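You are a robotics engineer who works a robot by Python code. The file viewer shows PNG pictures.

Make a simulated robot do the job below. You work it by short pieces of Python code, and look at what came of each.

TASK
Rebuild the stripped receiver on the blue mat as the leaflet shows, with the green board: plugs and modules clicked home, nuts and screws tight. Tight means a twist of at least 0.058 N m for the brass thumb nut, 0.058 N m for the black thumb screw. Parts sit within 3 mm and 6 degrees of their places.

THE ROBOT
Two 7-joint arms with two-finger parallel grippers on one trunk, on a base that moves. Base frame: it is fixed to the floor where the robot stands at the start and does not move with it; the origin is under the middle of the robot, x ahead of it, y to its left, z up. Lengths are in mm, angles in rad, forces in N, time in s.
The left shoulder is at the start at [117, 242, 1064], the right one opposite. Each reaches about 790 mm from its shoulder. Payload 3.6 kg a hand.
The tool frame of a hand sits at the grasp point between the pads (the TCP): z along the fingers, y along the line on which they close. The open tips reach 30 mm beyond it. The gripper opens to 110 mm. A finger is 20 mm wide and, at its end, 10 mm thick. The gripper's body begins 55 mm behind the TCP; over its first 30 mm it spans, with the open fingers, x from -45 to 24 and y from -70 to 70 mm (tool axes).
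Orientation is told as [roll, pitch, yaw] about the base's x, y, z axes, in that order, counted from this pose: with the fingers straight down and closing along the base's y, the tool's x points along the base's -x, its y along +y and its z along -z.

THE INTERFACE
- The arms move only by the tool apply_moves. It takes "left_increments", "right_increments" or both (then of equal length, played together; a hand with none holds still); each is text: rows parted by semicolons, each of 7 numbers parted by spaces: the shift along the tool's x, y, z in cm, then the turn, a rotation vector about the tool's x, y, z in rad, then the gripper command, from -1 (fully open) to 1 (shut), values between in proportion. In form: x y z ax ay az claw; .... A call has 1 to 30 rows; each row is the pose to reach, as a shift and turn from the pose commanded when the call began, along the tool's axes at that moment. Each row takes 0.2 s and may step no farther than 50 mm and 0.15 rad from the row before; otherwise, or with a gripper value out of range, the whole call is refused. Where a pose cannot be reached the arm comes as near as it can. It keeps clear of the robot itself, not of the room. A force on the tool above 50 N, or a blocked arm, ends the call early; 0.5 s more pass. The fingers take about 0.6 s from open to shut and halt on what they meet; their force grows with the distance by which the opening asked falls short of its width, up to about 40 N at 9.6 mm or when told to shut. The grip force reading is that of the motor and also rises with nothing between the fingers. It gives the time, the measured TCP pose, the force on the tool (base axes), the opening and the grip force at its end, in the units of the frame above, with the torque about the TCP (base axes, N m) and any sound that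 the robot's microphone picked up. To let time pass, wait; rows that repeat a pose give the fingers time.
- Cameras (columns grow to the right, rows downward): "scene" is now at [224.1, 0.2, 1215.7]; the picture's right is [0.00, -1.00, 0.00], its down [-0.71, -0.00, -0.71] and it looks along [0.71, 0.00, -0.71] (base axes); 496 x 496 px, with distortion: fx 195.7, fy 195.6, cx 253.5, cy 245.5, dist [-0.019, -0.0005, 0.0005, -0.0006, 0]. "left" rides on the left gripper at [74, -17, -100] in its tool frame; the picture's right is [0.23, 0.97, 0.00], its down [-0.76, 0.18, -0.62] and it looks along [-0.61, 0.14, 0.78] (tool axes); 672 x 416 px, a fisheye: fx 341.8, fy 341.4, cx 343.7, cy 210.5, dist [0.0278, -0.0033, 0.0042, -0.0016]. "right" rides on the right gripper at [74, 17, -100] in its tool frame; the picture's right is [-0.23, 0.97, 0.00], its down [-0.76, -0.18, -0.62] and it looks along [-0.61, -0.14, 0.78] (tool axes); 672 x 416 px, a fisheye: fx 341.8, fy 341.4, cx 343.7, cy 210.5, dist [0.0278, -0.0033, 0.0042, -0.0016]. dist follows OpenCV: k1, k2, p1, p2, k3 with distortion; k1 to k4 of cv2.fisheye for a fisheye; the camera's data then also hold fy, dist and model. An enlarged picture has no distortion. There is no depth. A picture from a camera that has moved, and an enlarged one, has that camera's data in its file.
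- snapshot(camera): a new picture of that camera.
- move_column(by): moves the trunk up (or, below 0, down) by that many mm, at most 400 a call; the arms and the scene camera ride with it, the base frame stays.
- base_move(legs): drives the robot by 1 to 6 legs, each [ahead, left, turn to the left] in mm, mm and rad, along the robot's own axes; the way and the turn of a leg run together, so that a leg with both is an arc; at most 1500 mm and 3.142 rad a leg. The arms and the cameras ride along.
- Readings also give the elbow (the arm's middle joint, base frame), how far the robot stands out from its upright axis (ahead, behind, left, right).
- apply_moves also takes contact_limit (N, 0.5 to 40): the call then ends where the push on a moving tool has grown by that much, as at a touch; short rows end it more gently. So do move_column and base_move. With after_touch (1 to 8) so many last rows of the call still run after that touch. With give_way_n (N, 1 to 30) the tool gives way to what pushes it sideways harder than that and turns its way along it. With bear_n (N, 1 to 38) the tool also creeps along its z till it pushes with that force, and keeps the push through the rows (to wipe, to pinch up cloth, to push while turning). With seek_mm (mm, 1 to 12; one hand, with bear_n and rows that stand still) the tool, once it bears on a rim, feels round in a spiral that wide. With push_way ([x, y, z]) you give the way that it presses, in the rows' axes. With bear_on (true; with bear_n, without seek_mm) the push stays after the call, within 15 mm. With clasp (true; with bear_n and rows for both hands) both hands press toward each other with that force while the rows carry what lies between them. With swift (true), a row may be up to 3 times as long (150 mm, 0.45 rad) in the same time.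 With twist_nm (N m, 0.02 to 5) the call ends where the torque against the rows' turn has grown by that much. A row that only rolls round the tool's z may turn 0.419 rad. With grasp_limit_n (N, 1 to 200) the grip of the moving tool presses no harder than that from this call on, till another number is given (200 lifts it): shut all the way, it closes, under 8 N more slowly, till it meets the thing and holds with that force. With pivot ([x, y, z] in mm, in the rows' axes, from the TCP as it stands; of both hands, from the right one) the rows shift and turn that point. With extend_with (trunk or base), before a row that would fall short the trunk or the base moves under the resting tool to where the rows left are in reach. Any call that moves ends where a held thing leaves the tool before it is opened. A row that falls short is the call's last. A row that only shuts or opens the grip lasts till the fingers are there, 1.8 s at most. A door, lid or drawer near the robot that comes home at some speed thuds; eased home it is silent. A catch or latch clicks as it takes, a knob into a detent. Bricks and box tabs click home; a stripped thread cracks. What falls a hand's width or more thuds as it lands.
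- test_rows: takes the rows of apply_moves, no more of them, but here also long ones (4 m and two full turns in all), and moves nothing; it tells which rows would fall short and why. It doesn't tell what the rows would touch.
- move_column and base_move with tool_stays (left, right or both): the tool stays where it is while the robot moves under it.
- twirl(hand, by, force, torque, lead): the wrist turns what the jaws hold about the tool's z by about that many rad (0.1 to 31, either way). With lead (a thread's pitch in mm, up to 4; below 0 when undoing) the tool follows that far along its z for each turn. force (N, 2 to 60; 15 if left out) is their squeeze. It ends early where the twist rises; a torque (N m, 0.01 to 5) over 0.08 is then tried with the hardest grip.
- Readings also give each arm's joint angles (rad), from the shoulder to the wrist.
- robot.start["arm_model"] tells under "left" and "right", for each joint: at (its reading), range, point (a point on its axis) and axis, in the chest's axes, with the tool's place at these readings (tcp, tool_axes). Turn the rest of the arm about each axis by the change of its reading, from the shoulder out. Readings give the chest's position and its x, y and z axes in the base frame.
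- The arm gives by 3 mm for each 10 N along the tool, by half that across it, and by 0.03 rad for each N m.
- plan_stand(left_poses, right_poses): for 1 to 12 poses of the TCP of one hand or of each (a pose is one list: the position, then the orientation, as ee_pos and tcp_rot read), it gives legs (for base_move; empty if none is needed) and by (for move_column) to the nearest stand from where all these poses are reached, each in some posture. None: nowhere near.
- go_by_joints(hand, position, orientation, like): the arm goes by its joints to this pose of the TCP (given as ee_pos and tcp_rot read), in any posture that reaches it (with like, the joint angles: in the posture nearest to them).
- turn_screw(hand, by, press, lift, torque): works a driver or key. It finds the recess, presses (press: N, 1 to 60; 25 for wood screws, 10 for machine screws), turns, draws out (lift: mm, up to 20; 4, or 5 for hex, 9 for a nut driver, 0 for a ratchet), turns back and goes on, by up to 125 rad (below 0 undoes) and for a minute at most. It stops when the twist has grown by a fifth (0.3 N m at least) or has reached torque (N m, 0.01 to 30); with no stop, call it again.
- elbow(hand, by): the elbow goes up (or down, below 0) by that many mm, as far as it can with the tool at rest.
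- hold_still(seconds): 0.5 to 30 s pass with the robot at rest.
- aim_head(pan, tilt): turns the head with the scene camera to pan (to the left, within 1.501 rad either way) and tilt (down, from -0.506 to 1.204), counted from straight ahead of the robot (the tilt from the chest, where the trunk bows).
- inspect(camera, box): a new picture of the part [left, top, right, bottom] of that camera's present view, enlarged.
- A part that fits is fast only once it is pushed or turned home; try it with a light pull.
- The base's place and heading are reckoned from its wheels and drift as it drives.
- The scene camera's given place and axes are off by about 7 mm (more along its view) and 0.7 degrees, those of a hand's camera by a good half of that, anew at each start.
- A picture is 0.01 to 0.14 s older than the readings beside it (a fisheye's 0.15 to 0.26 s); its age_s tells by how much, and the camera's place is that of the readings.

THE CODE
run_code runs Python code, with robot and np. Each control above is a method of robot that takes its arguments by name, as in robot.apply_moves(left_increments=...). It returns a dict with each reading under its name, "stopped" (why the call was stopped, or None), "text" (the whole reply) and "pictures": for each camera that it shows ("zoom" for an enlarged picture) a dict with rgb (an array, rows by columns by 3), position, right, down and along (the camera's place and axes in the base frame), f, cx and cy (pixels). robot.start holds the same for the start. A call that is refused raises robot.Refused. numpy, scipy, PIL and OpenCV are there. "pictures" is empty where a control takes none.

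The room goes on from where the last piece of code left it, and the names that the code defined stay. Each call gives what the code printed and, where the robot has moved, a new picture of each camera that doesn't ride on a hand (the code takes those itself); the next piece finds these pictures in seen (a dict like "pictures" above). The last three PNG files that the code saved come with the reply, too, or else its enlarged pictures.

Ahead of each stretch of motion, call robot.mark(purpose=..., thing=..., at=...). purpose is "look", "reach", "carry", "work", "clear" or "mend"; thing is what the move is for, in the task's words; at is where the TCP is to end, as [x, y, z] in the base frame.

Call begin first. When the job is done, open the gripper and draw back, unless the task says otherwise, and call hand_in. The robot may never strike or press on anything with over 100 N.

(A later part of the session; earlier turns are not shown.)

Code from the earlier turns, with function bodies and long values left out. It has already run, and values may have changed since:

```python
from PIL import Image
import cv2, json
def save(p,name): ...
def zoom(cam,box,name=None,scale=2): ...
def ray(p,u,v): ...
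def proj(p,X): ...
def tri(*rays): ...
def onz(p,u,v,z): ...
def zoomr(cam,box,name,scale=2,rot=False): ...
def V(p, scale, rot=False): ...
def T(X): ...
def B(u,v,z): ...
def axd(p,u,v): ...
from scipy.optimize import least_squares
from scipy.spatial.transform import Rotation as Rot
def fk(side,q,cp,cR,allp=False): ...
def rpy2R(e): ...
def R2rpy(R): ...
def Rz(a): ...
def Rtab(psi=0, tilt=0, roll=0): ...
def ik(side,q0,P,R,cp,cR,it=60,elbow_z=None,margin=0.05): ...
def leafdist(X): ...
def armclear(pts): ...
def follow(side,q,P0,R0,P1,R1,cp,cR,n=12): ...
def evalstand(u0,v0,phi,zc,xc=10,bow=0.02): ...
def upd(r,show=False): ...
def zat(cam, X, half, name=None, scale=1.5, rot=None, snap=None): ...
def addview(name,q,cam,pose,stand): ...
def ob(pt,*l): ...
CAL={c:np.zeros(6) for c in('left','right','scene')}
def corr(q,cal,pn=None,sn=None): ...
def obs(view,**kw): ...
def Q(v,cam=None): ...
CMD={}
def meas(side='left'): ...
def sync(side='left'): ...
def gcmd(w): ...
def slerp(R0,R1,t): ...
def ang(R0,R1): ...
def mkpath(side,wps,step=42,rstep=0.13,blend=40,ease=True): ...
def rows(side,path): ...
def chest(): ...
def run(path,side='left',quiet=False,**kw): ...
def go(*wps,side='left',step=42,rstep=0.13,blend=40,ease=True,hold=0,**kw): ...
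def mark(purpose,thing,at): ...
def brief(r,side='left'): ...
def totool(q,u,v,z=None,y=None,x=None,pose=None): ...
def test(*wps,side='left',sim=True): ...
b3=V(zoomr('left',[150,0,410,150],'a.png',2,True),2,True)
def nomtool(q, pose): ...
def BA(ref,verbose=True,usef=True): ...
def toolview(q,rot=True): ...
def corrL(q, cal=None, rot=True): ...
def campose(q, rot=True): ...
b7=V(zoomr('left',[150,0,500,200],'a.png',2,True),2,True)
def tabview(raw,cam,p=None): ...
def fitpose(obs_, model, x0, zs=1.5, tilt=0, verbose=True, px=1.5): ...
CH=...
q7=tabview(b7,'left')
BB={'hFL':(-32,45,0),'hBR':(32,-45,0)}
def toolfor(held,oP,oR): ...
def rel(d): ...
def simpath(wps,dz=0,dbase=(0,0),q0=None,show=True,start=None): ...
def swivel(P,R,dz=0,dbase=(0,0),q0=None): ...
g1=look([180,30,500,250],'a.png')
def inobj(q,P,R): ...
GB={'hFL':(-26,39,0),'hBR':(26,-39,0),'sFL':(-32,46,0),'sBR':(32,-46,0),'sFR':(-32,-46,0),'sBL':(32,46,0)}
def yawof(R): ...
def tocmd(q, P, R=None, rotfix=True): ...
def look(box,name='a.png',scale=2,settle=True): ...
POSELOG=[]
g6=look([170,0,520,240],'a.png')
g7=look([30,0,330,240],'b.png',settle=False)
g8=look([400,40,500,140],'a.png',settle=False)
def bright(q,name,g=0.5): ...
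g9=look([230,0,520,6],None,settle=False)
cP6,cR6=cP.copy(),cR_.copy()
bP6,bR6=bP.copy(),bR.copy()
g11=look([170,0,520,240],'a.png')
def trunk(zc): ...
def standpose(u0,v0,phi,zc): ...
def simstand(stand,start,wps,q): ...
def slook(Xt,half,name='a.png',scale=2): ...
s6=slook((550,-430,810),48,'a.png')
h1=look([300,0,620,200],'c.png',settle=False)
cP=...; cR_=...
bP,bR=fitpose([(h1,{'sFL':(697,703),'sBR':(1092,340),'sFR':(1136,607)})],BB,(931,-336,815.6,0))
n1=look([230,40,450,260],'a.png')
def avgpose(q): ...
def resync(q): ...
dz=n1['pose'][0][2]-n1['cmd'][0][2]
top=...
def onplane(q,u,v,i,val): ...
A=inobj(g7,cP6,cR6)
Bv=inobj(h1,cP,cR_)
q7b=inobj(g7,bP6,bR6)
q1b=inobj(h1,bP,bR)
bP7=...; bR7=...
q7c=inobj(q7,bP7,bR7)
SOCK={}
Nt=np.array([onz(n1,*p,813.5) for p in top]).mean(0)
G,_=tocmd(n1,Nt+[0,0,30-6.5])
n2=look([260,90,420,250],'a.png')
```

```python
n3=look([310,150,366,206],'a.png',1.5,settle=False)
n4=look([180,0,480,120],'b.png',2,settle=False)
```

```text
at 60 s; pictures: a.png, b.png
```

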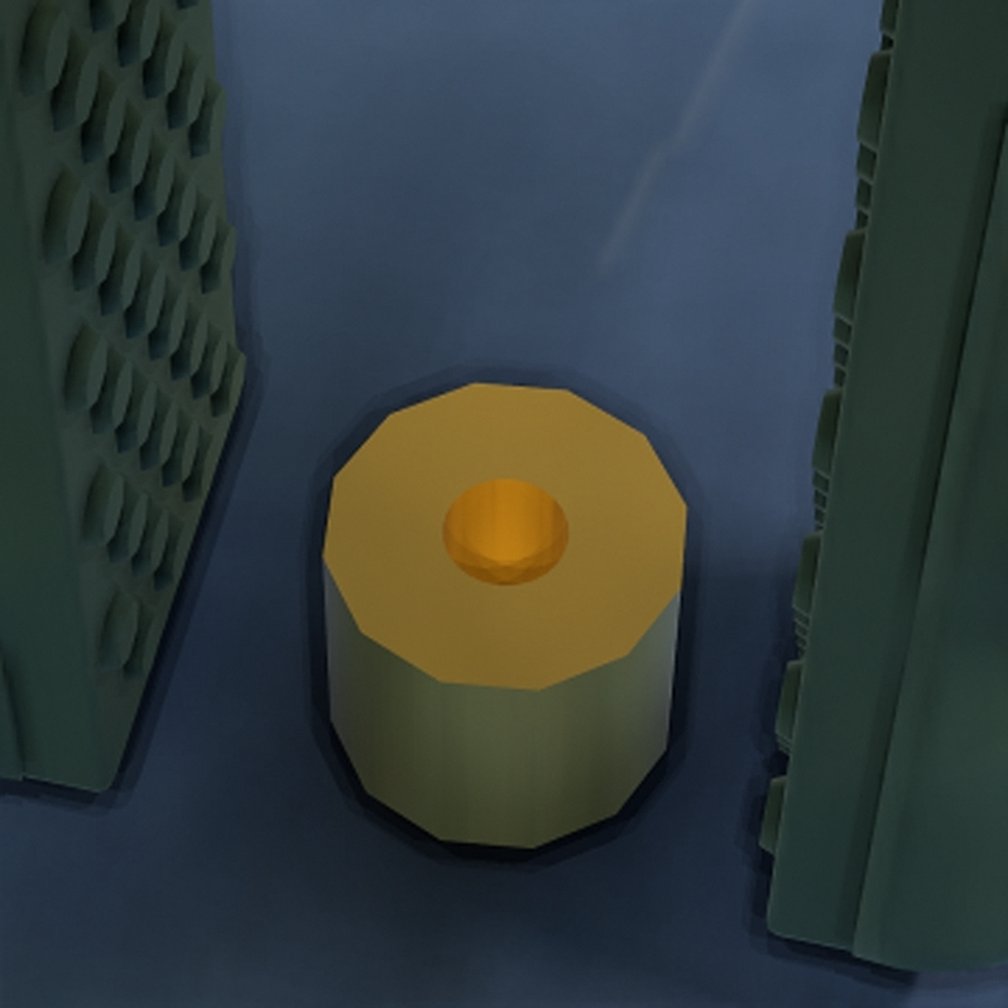

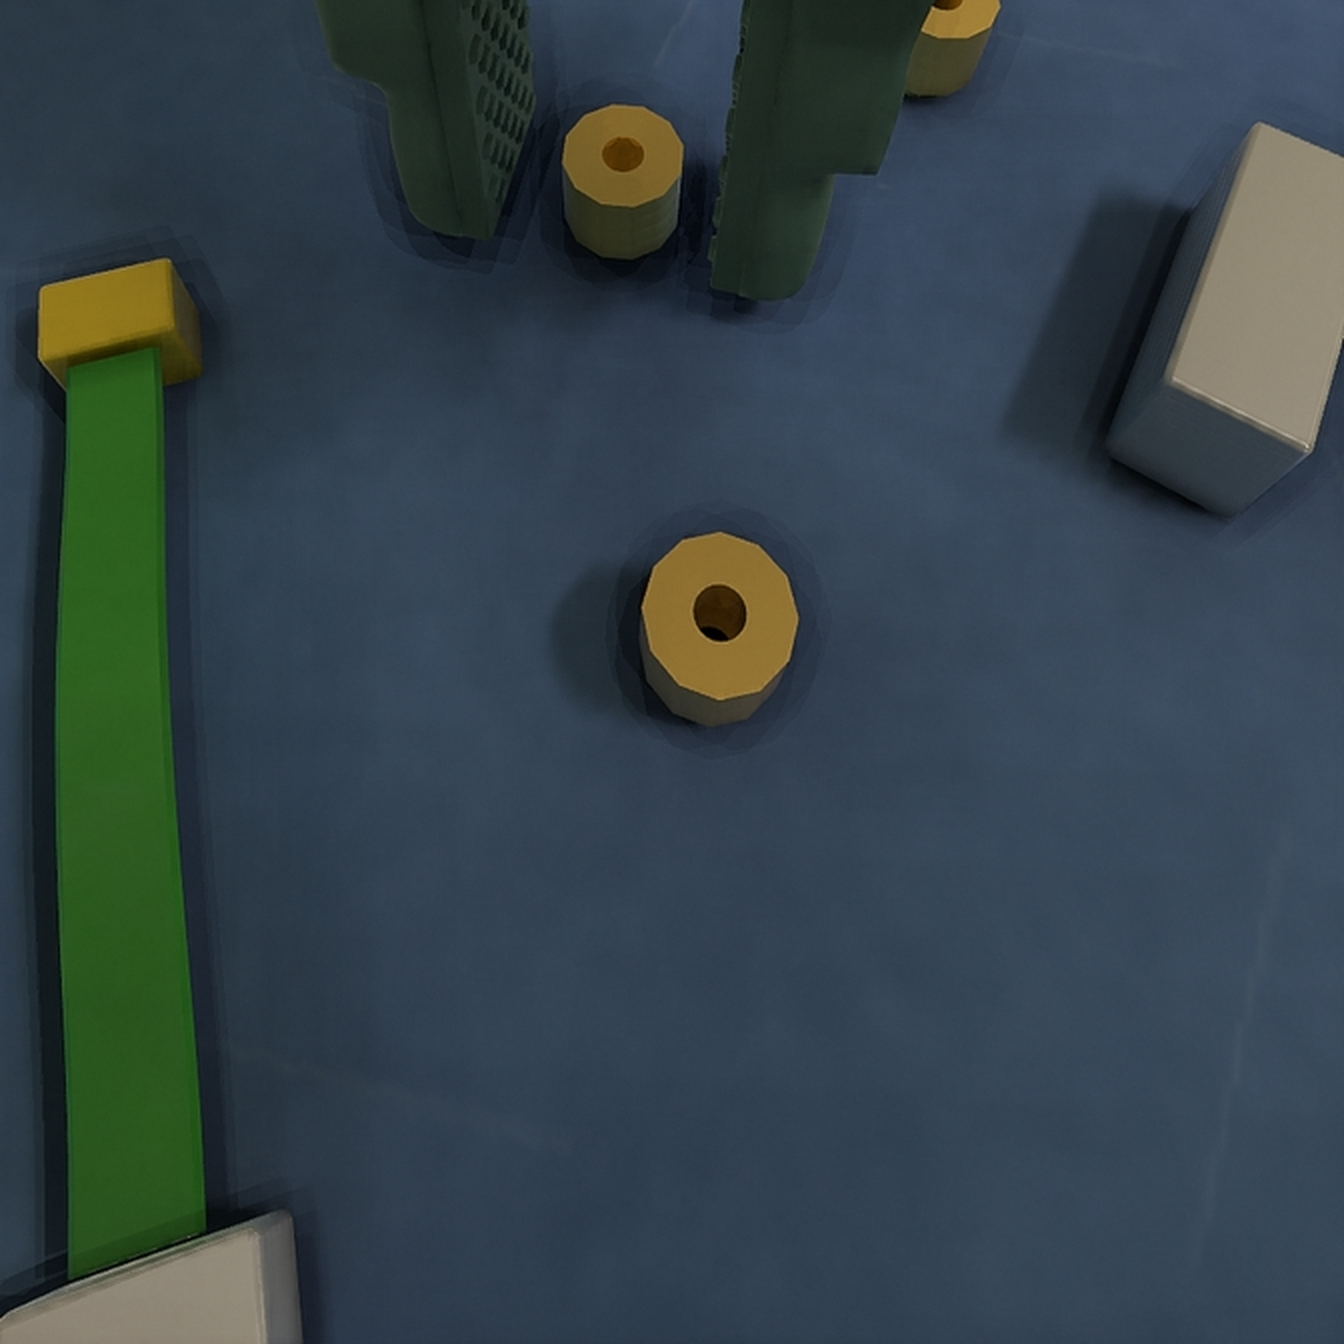

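```python
top2=[(664,499),(729,504),(785,534),(817,587),(812,645),(772,696),(709,721),(638,715),(582,680),(555,626),(562,566),(602,521)]
for z in (22,23,24,25):
    Pp=np.array([onz(n2['tool'],*p,z) for p in top2]); c=Pp.mean(0); rad=np.linalg.norm(Pp-c,axis=1).mean()
    print(z,c,round(rad,3),'bottom',proj(n2['tool'],Pp[6]+[0,0,12]))
r=go((None,None,0),grasp_limit_n=20,ease=False,hold=1)
n5=look([260,90,420,250],'a.png')
```

```text
22 [-0.2 -0.4 22. ] 7.087 bottom [704.8 832.5]
23 [-0.9 -0.3 23. ] 7.145 bottom [704.8 831.6]
24 [-1.5 -0.2 24. ] 7.203 bottom [704.8 830.8]
25 [-2.1 -0.  25. ] 7.261 bottom [704.9 830. ]
t 61.4 stop: None | P [532.0, -430.2, 836.5] rpy [0.004, -0.003, -1.403] F [0.9, -0.8, 0.5] M [-0.0, -0.01, -0.02] w 13.0 gf 18.7
   q [1.04, 0.97, -1.88, 2.26, 1.15, -1.46, 1.73] elbow [ 761. -300. 1142.] cmd [ 531.9 -430.4  836.5]
at 62 s; pictures: scene, a.png
```

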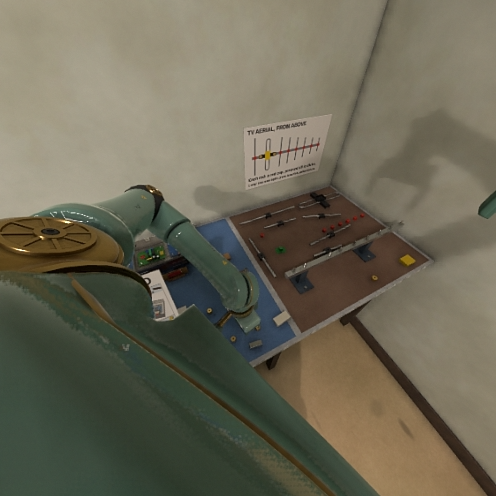

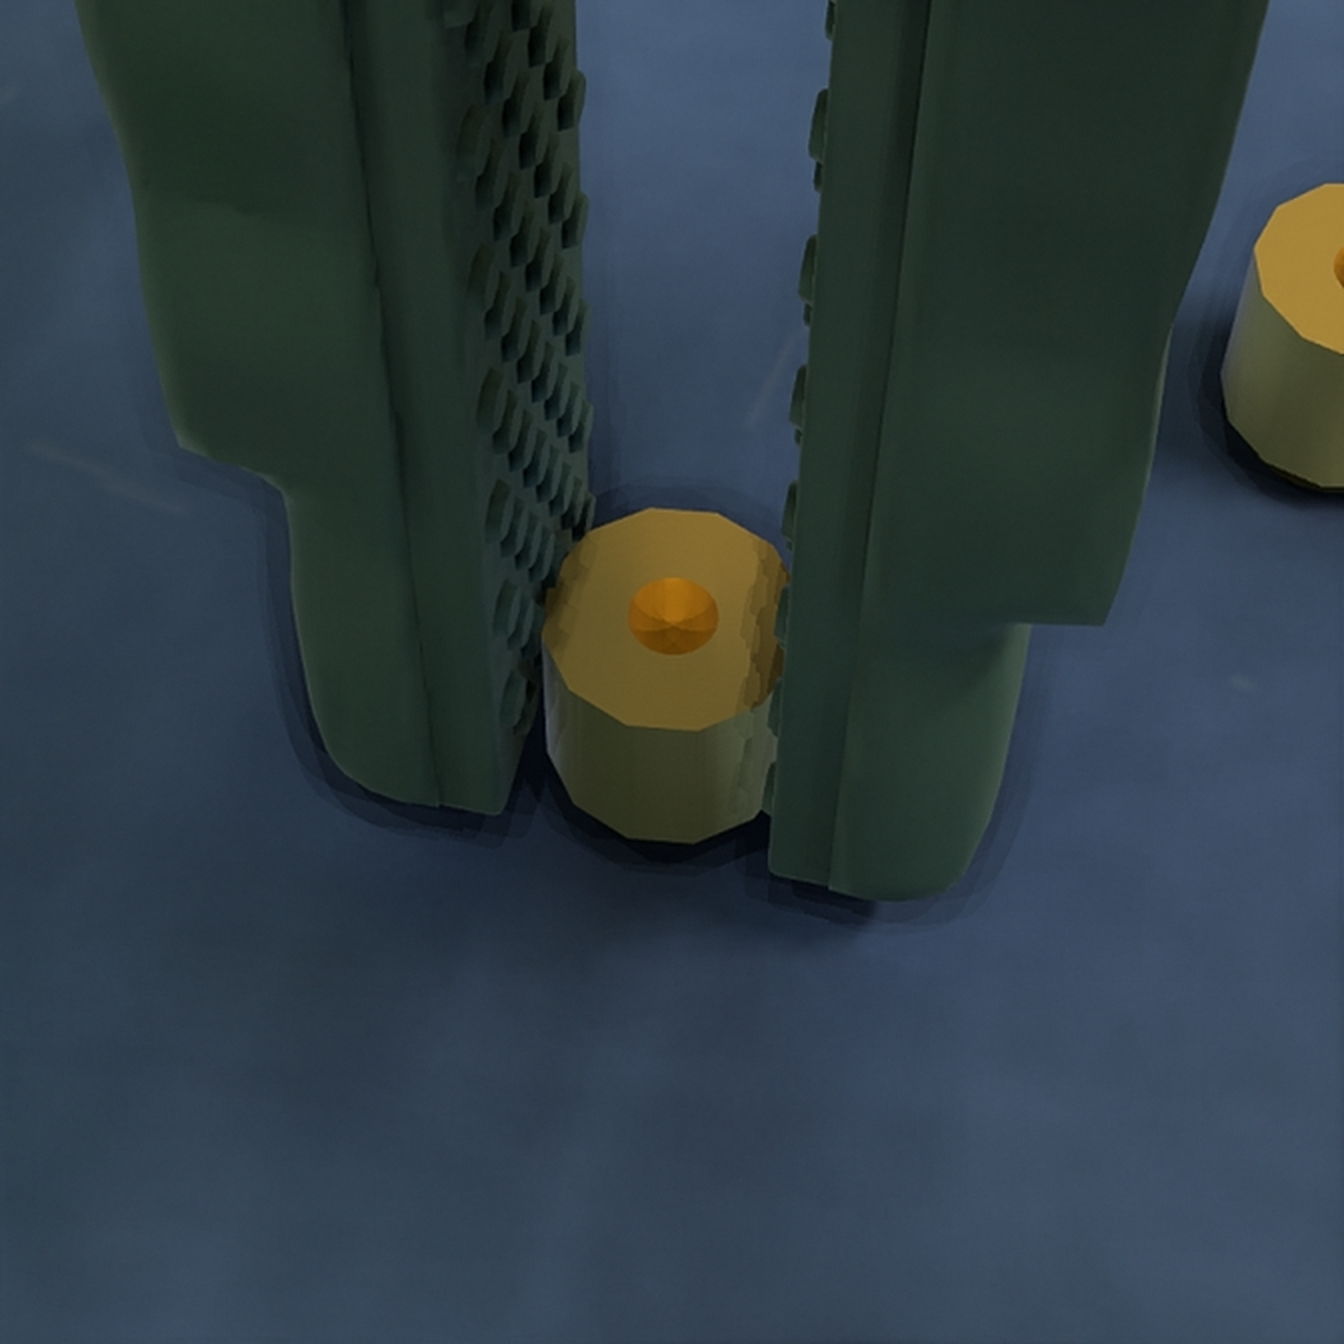

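```python
t=n5['tool']
print('fingers',onz(t,500,813,29.8),onz(t,770,875,29.8))
print('fingers n2',onz(n2['tool'],396,793,29.8),onz(n2['tool'],876,893,29.8),onz(n2['tool'],497,503,29.8))
print('fingers n1',onz(n1['tool'],458,605,29.8),onz(n1['tool'],835,684,29.8),onz(n1['tool'],528,404,29.8))
for z in (20,22,24,26): print(z,onz(t,673,616,z))
# scratch marks on the mat seen from both heights and the scene camera
print(tri(ray(n1,954,749),ray(n2,1246,676)))
print(tri(ray(n1,794,368),ray(n2,941,85)))
print('nut4',tri(ray(n1,721,1310),ray(n4,720,613),ray(s6,407,685)))
print('nut2',tri(ray(n1,628,721),ray(n2,686,606),ray(s6,504,534)))
print('scratch',tri(ray(n1,794,368),ray(n2,941,85),ray(s6,664,463)),tri(ray(n1,678,582),ray(n2,755,416),ray(s6,570,503)))
print(n1['pose'][0],n2['pose'][0],n5['pose'][0])
```

```text
fingers [ 9.9  7.4 29.8] [10.2 -7.4 29.8]
fingers n2 [10.  13.2 29.8] [ 10.  -13.   29.8] [-9.6 12.8 29.8]
fingers n1 [10.  15.  29.8] [ 10.  -15.   29.8] [-9.9 14.8 29.8]
20 [ 1.8 -0.2 20. ]
22 [ 0.5  0.1 22. ]
24 [-0.7  0.4 24. ]
26 [-2.   0.6 26. ]
(array([ 503.2, -443.5,  805.5]), array([0.1, 0.1]))
(array([ 534. , -481.1,  805. ]), array([0.1, 0.1]))
nut4 (array([ 505. , -387.1,  815.2]), array([0.5, 0.6, 0.8]))
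nut2 (array([ 530.9, -428.2,  817.2]), array([0.5, 0.4, 0.8]))
scratch (array([ 534.1, -483.2,  802.3]), array([0.6, 0.5, 1. ])) (array([ 535.5, -451.7,  802.5]), array([0.4, 0.5, 0.8]))
[ 529.4 -431.2  875.4] [ 532.  -429.6  836.8] [ 530.2 -429.5  836.5]
at 62 s; pictures: none, as the robot has not moved
```

```python
cP=np.array([930.8,-280.4,800.6]); cR_=Rz(0.002)
def stud(n): return cP+cR_@np.array(CH[n])
Sx=stud('sFR'); Rn=Rtab(-np.pi/2)
tP=Sx+[0,-0.5,34+6]
w=[(rel([10,-5,55]),),((760,-410,905),Rn),(tP+[-5,0,40],),(tP,)]
test(*w)
mark('carry','brass thumb nut',tP-[0,0,8])
r=go(*w,blend=30)
m1=look([220,50,460,290],'a.png')
sm=slook(Sx+[0,0,8],21,'b.png')
print(POSELOG[-1][0],POSELOG[-1][1],POSELOG[-1][2]*1000)
```

```text
test: every row is in reach
 sim: err 0.0 q [1.21, 1.65, -1.91, 1.54, 1.89, -0.92, -0.27] elbow [ 773. -127. 1256.] d 472 leaflet clearance 96
t 65.6 stop: None | P [900.0, -294.4, 864.2] rpy [0.005, 0.001, -1.575] F [-0.1, -0.3, 0.1] M [-0.01, 0.0, 0.02] w 13.0 gf 19.5
   q [1.16, 1.64, -1.86, 1.54, 1.88, -0.92, -0.26] elbow [ 774. -129. 1259.] cmd [ 898.8 -292.   863.9]
[-0.3 -4.1  1.2] [ 1.5 -2.7  0.8] [ 0.6 -5.  -3.6]
at 66 s; pictures: scene, a.png, b.png
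```

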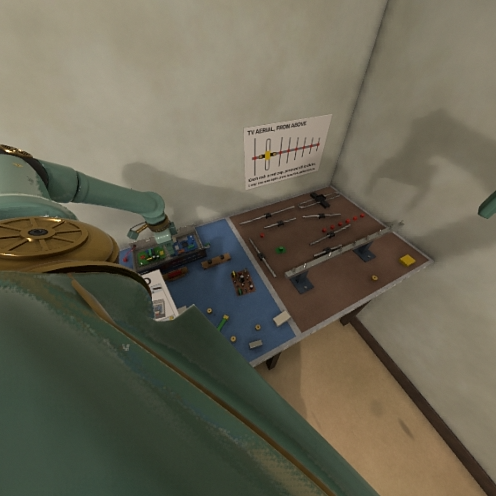

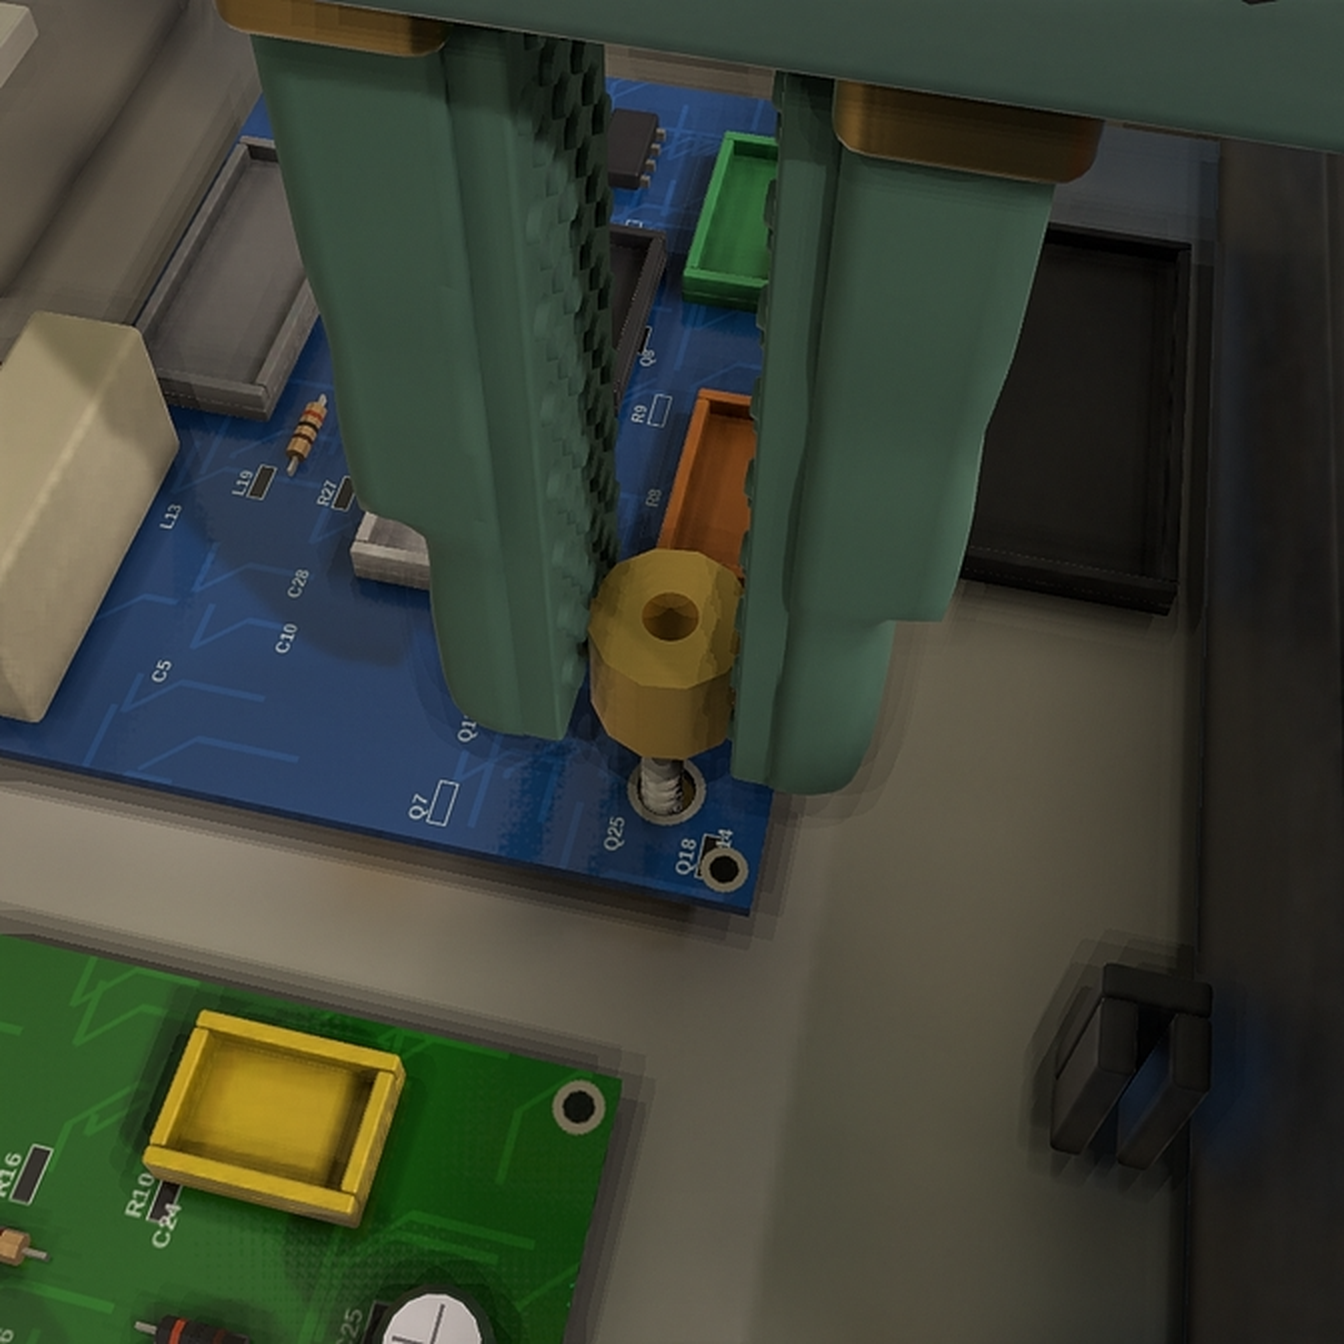

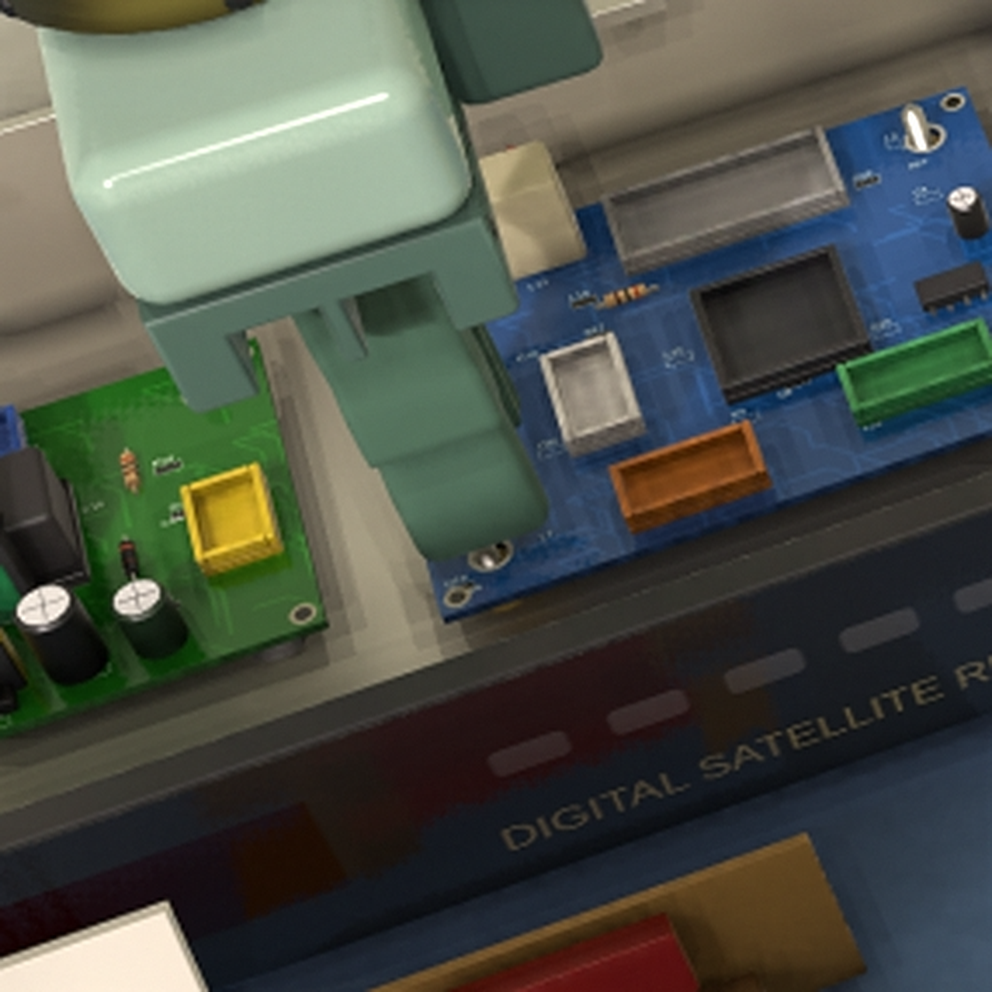

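```python
def projN(q,Xs):
    D=np.asarray(Xs,float)-q['position']; z=D@q['along']
    return np.stack([q['cx']+q['f']*(D@q['right'])/z,q['cy']+q['f']*(D@q['down'])/z],-1)
def gray(img): return cv2.cvtColor(np.ascontiguousarray(img),cv2.COLOR_RGB2GRAY).astype(np.float32)
def patch(q,G_,P,R,c,half,ppm=12,z=0):
    s=np.arange(-half*ppm,half*ppm+1)/ppm; a,b=np.meshgrid(s,s,indexing='ij')
    Xs=P+np.stack([c[0]+a,c[1]+b,np.full_like(a,z)],-1)@R.T; uv=projN(q,Xs).astype(np.float32)
    ok=(uv>0).all() and (uv<G_.shape[0]-1).all()
    return cv2.remap(G_,uv[...,0],uv[...,1],cv2.INTER_LINEAR),ok
def getimg(raw): 
    im=Image.fromarray(np.asarray(raw['rgb']).astype(np.uint8)).rotate(180); return np.asarray(im.resize((im.width*2,im.height*2),Image.LANCZOS))
TPL={'blue':[],'green':[]}
def addtpl(board,q,img,P,R,pix,half=2.75):
    G_=gray(img); qo=inobj(q,P,R)
    for uv in pix:
        c=onz(qo,*uv,0)[:2]; p,ok=patch(q,G_,P,R,c,half)
        if ok: TPL[board].append((c,p))
addtpl('blue',q7,getimg(b7),bP7,bR7,[(262,951),(1196,523),(372,688),(440,708),(520,740),(531,565),(582,569),(507,489),(642,483),(679,531),(672,588),(752,696),(804,885),(441,914),(319,840),(1072,570),(1148,642),(1140,590),(1003,1080),(880,878)])
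qb3=tabview(b3,'left'); P3,R3=fitpose([(qb3,{'hFL':(83,899),'hBR':(859,604),'sFR':(1038,1242),'sBR':(902,575)})],BB,(986,-521,802,0.01))
addtpl('blue',qb3,getimg(b3),P3,R3,[(1038,1242)])
o={'hFL':(375,975),'hBR':(896,791),'sFL':(323,1000),'sBR':(941,768),'sFR':(873,1184),'sBL':(457,636)}
P1,R1=fitpose([(g1,o)],GB,(730,-83,812,0),zs=3)
addtpl('green',g1,g1['img'],P1,R1,[(323,1000),(941,768),(873,1184),(457,636),(536,663),(501,746),(549,765),(542,792),(435,990),(833,860),(757,867),(806,938),(762,1053),(513,958),(568,1098)])
def findboard(qs,board,P,R,search=5,verbose=True,zs=2.0,thr=0.7):
    if isinstance(qs,dict): qs=[qs]
    Gs=[gray(q['img']) for q in qs]; z0=P[2]
    for it,sr in enumerate((search,1.25)):
        M=[]
        for q,G_ in zip(qs,Gs):
            for c,t in TPL[board]:
                h=(t.shape[0]-1)/24; _,ok=patch(q,G_,P,R,c,h)
                if not ok: continue
                p,_=patch(q,G_,P,R,c,h+sr); hp=lambda a:a-cv2.GaussianBlur(a,(0,0),8)
                res=cv2.matchTemplate(hp(p),hp(cv2.GaussianBlur(t,(0,0),1.0)),cv2.TM_CCOEFF_NORMED); i,j=np.unravel_index(res.argmax(),res.shape)
                if res[i,j]<thr or i in(0,res.shape[0]-1) or j in(0,res.shape[1]-1): continue
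                di=.5*(res[i-1,j]-res[i+1,j])/(res[i-1,j]-2*res[i,j]+res[i+1,j]); dj=.5*(res[i,j-1]-res[i,j+1])/(res[i,j-1]-2*res[i,j]+res[i,j+1])
                d=(np.array([i+di,j+dj])-(res.shape[0]-1)/2)/12
                M.append((q,np.r_[c,0],projN(q,P+R@np.r_[c+d,0]),d))
        if len(M)<3: print('too few marks',board,len(M)); return None,None
        if it==0:
            med=np.median([m[3] for m in M],0); M=[m for m in M if np.linalg.norm(m[3]-med)<2.0]
        def f(x):
            Rr=Rz(x[3])@Rot.from_rotvec([x[4],x[5],0]).as_matrix()
            return np.r_[np.concatenate([(projN(q,x[:3]+Rr@c)-uv) for q,c,uv,d in M])/1.0,(x[2]-z0)/zs,x[4:]/0.002]
        s=least_squares(f,np.r_[P,yawof(R),0,0],x_scale=[1,1,1,.01,.01,.01],loss='soft_l1',f_scale=1.5)
        P,R=s.x[:3],Rz(s.x[3])@Rot.from_rotvec([s.x[4],s.x[5],0]).as_matrix()
    if verbose: print(board,'n',len(M),P.round(2).tolist(),'yaw %.4f'%s.x[3],'tilt',(s.x[4:]*1000).round(1),'rms %.2f'%np.sqrt(np.mean(s.fun[:-3]**2)))
    return P,R
BOFF={'blue':np.array([0.2,-57.0,15.1]),'green':np.array([0.5,64.5,15.1])}
def guess(board): return cP+cR_@BOFF[board],cR_
np.set_printoptions(precision=2,suppress=True,linewidth=160)
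for nm,qs in (('h1',[h1]),('g11',[g11]),('g7',[g6,g7]),('m1',[m1])):
    print(nm); a=findboard(qs,'blue',*guess('blue')); b=findboard(qs,'green',*guess('green')) if nm!='g7' else (None,None)
    if a[0] is not None and b[0] is not None: print('  green in blue',a[1].T@(b[0]-a[0]))
```

```text
fit [ 986.3 -522.2  801.1] yaw 0.0061 tilt [0.0, 0.0] res [ 0.4  0.1 -0.3 -0.5 -0.4  0.6  0.4 -0.6]
fit [733.6 -81.5 812.1] yaw -0.0559 tilt [-0.0, 0.0] res [ 0.7 -0.5 -0.5  0.1 -0.   0.7 -0.3  0.1  0.1  0.3 -0.1 -0.9]
h1
blue n 8 [930.27, -336.84, 815.84] yaw 0.0022 tilt [0.1 0.2] rms 0.16
green n 8 [930.91, -215.3, 815.8] yaw 0.0002 tilt [0.  0.1] rms 0.08
  green in blue [  0.9  121.53  -0.04]
g11
blue n 9 [929.95, -337.12, 815.61] yaw 0.0019 tilt [0. 0.] rms 0.03
green n 6 [930.54, -215.59, 815.66] yaw 0.0001 tilt [-0.2 -0.1] rms 0.14
  green in blue [  0.82 121.53   0.06]
g7
blue n 29 [930.69, -337.09, 816.84] yaw 0.0025 tilt [-0.6 -0.3] rms 0.14
m1
blue n 12 [930.47, -337.97, 816.71] yaw 0.0010 tilt [ 0.3 -0.3] rms 0.11
too few marks green 2
at 66 s; pictures: none, as the robot has not moved
```

```python
def reg(qs,board='blue',**kw):
    P,R=findboard(qs,board,*guess(board),verbose=False,**kw); return P,R
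Ph,Rh=reg(h1); Pg,Rg_=reg([g6,g7]); P11,R11=reg(g11)
H,G6,G7,G9,G11=inobj(h1,Ph,Rh),inobj(g6,Pg,Rg_),inobj(g7,Pg,Rg_),inobj(g9,Pg,Rg_),inobj(g11,P11,R11)
G8=inobj(g8,Pg,Rg_)
ST_={}
ST_['sFR']=tri(ray(H,714,656),ray(G7,388,701),ray(G6,1171,824),ray(G11,1233,834))
ST_['sFL']=tri(ray(H,172,745),ray(G8,900,190),ray(G11,366,579))
ST_['tabR']=tri(ray(H,894,246),ray(G7,769,175))
print(ST_)
Pm,Rm=reg(m1); M1=inobj(m1,Pm,Rm)
print('stud base in m1',onz(M1,661,793,0),'ring',onz(M1,667,791,0))
P,R=m1['pose']
for z in (20.7,22,23.5):
    nb=onz(m1['tool'],670,616,z)+[0,0,12]; print(z,nb,'nut bottom in blue frame',Rm.T@(P+R@nb-Pm))
print('tool tilt',Rot.from_matrix(R@Rtab(-np.pi/2).T).as_rotvec())
```

```text
{'sFR': (array([-31.72,  46.08,   7.58]), array([0. , 0.2, 0.1, 0.2])), 'sFL': (array([-25.68, 160.45,   7.02]), array([0.4, 0.3, 0.6])), 'tabR': (array([57.6 , -3.16, 35.84]), array([0.2, 0.2]))}
stud base in m1 [-31.63  45.67   0.  ] ring [-32.14  45.34  -0.  ]
20.7 [ 1.43 -0.09 32.7 ] nut bottom in blue frame [-31.82  43.4   15.72]
22 [ 0.61  0.08 34.  ] nut bottom in blue frame [-31.65  42.59  14.43]
23.5 [-0.32  0.27 35.5 ] nut bottom in blue frame [-31.45  41.65  12.93]
tool tilt [ 0. -0. -0.]
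at 66 s; pictures: none, as the robot has not moved
```

```python
resync(m1)
z0=CMD['left'][0][2]
r=go((rel([0,3.0,-2]),),(rel([0,3.0,-15]),),step=2.5,contact_limit=3,blend=1)
m2=look([220,50,460,290],'a.png',settle=False)
def intool(q,P,R,x): Pt,Rt=q['pose']; return Rt.T@(P+R@np.array(x,float)-Pt)
Pm,Rm=reg(m2); print('stud tip in tool',intool(m2,Pm,Rm,(-31.7,46.0,7.5)))
```

```text
t 68.0 stop: stopped in row 7 (left hand): the force on the tool changed by as much as was asked; the commanded pose now lies on the row's line, as far along as the tool got | P [898.1, -291.8, 855.4] rpy [0.005, 0.001, -1.575] F [-1.0, 0.4, -1.7] M [0.01, -0.01, -0.01] w 13.0 gf 18.7
   q [1.15, 1.62, -1.88, 1.52, 1.89, -0.88, -0.28] elbow [ 775. -135. 1251.] cmd [ 898.1 -291.8  855.4]
   > stopped in row 7 (left hand): the force on the tool changed by as much as was asked; the commanded pose now lies on the row's line, as far along as the tool got
stud tip in tool [ 1.35 -0.   31.22]
at 68 s; pictures: scene, a.png
```

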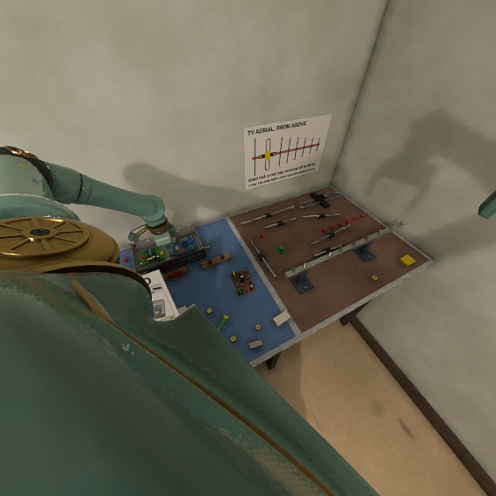

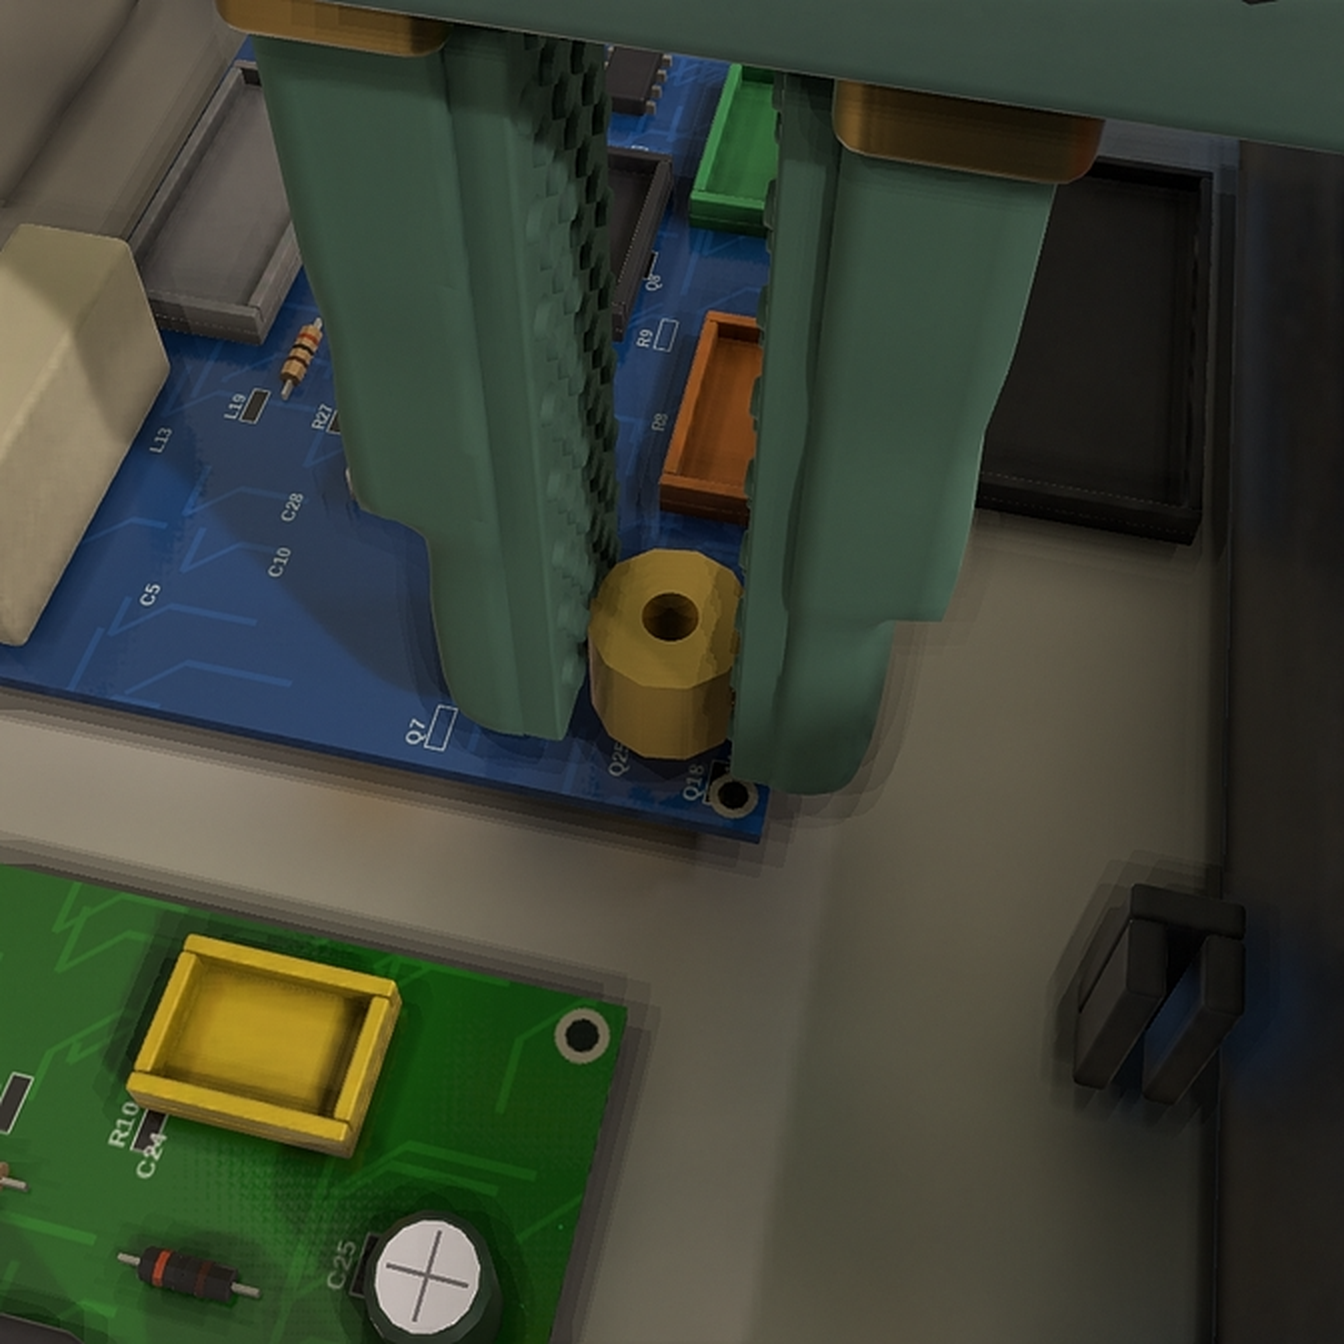

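```python
mark('work','brass thumb nut',CMD['left'][0]-[0,0,6])
def turnrows(a,n,dz=0,g=1): return '; '.join('0 0 %.4f 0 0 %.4f %.3f'%(dz*k/n/10,a*k/n,g) for k in range(1,n+1))
r=upd(robot.apply_moves(left_increments='0 0 0 0 0 0 1; 0 0 0 0 0 0 1; '+turnrows(1.57,6),bear_n=3,pivot=[1.35,0,0],twist_nm=0.12)); sync(); brief(r)
m3=look([220,50,460,290],'a.png')
Pm,Rm=reg(m3); print('stud tip in tool',intool(m3,Pm,Rm,(-31.7,46.0,7.5)))
```

```text
t 70.0 stop: None | P [898.4, -292.5, 854.8] rpy [0.003, 0.007, 3.136] F [1.5, 0.4, 2.6] M [0.03, -0.02, -0.04] w 13.0 gf 19.1
   q [1.08, 1.62, -1.82, 1.52, 1.88, -0.87, -1.85] elbow [ 777. -131. 1253.] cmd [ 898.4 -292.5  854.8]
stud tip in tool [ 1.29 -0.2  31.05]
at 71 s; pictures: scene, a.png
```

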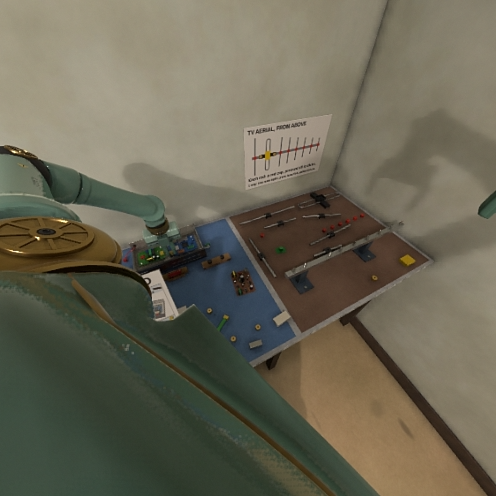

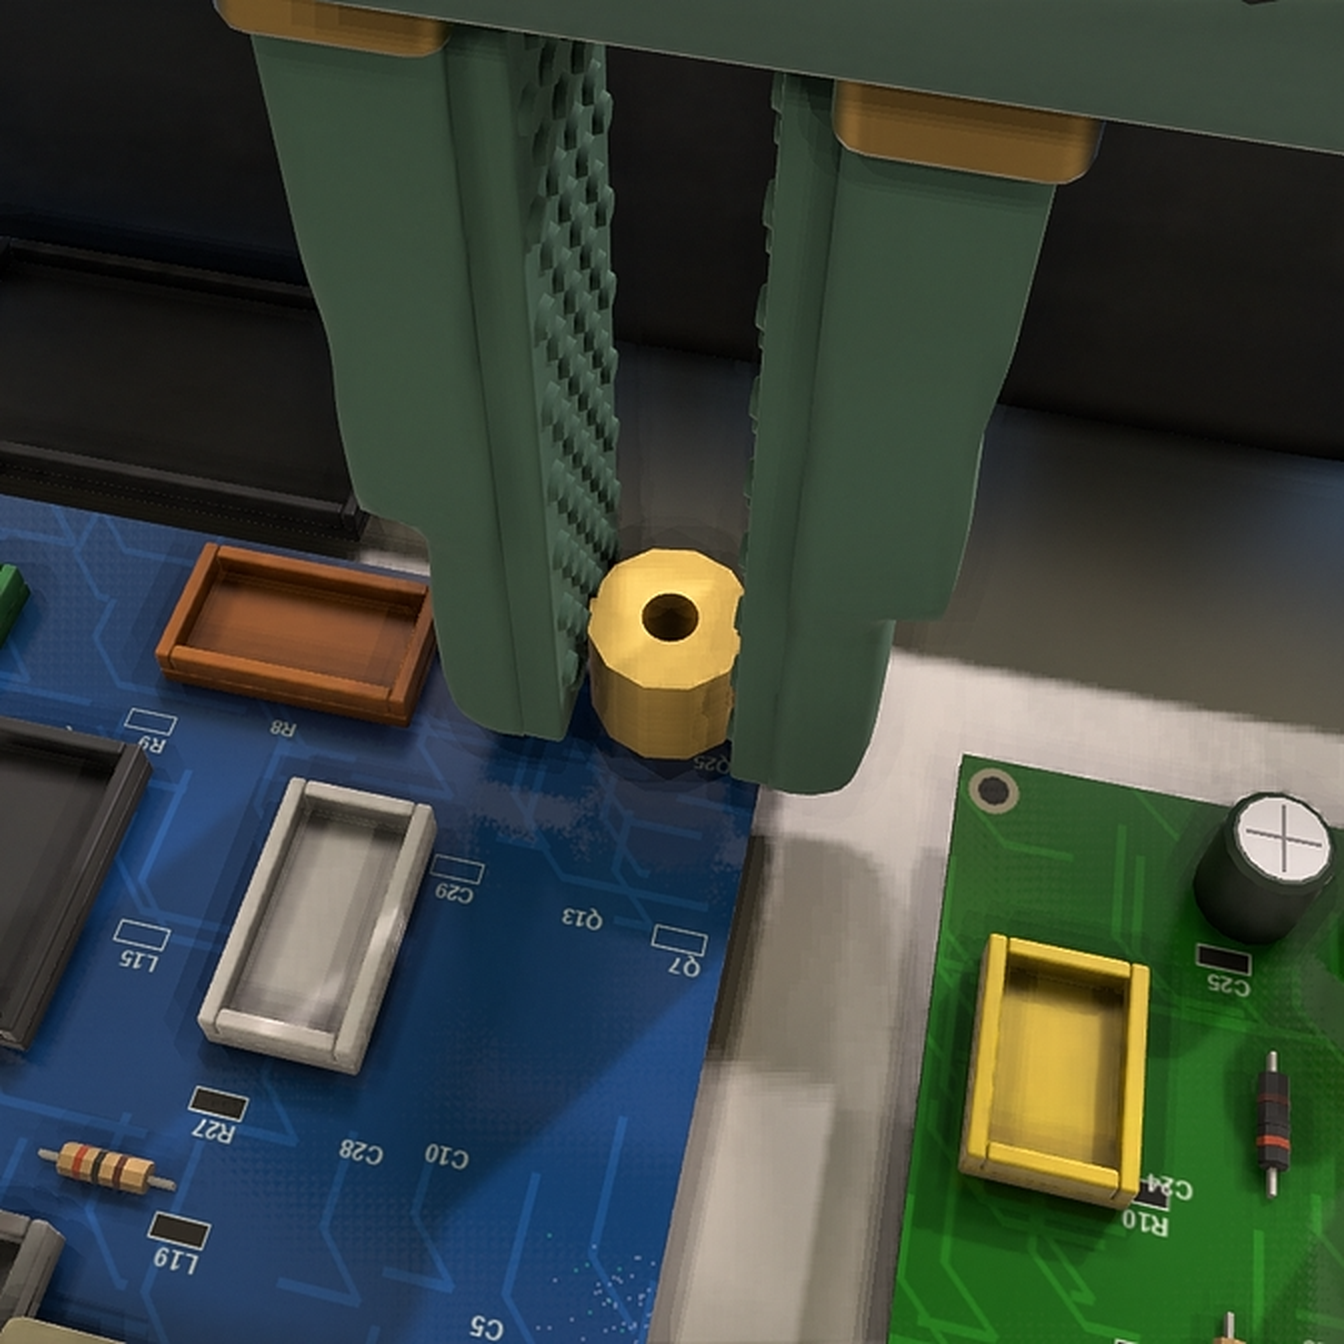

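```python
r=upd(robot.apply_moves(left_increments=turnrows(0.95,3),bear_n=3,pivot=[1.35,0,0],twist_nm=0.12)); sync(); brief(r)
m4=look([220,50,460,290],None)
Pm,Rm=reg(m4); print('stud tip in tool',intool(m4,Pm,Rm,(-31.7,46.0,7.5)))
r=go((rel([0,0,1.6]),),ease=False,hold=2)
m5=look([220,50,460,290],'a.png',settle=False)
Pm,Rm=reg(m5); print('stud tip in tool',intool(m5,Pm,Rm,(-31.7,46.0,7.5)))
```

```text
t 71.7 stop: None | P [897.7, -291.3, 854.7] rpy [-0.002, 0.004, 2.178] F [1.4, 0.2, 3.8] M [0.03, -0.03, -0.01] w 12.9 gf 18.3
   q [1.05, 1.62, -1.79, 1.52, 1.89, -0.86, -2.82] elbow [ 777. -131. 1253.] cmd [ 897.7 -291.3  854.7]
stud tip in tool [ 1.19 -0.2  30.96]
t 72.9 stop: None | P [897.7, -291.3, 854.8] rpy [-0.002, 0.006, 2.184] F [2.1, -0.4, -1.0] M [-0.03, -0.08, -0.02] w 12.9 gf 18.4
   q [1.05, 1.63, -1.79, 1.53, 1.89, -0.86, -2.81] elbow [ 775. -134. 1256.] cmd [ 897.7 -291.3  856.3]
stud tip in tool [ 1.19 -0.2  30.97]
at 73 s; pictures: scene, a.png
```

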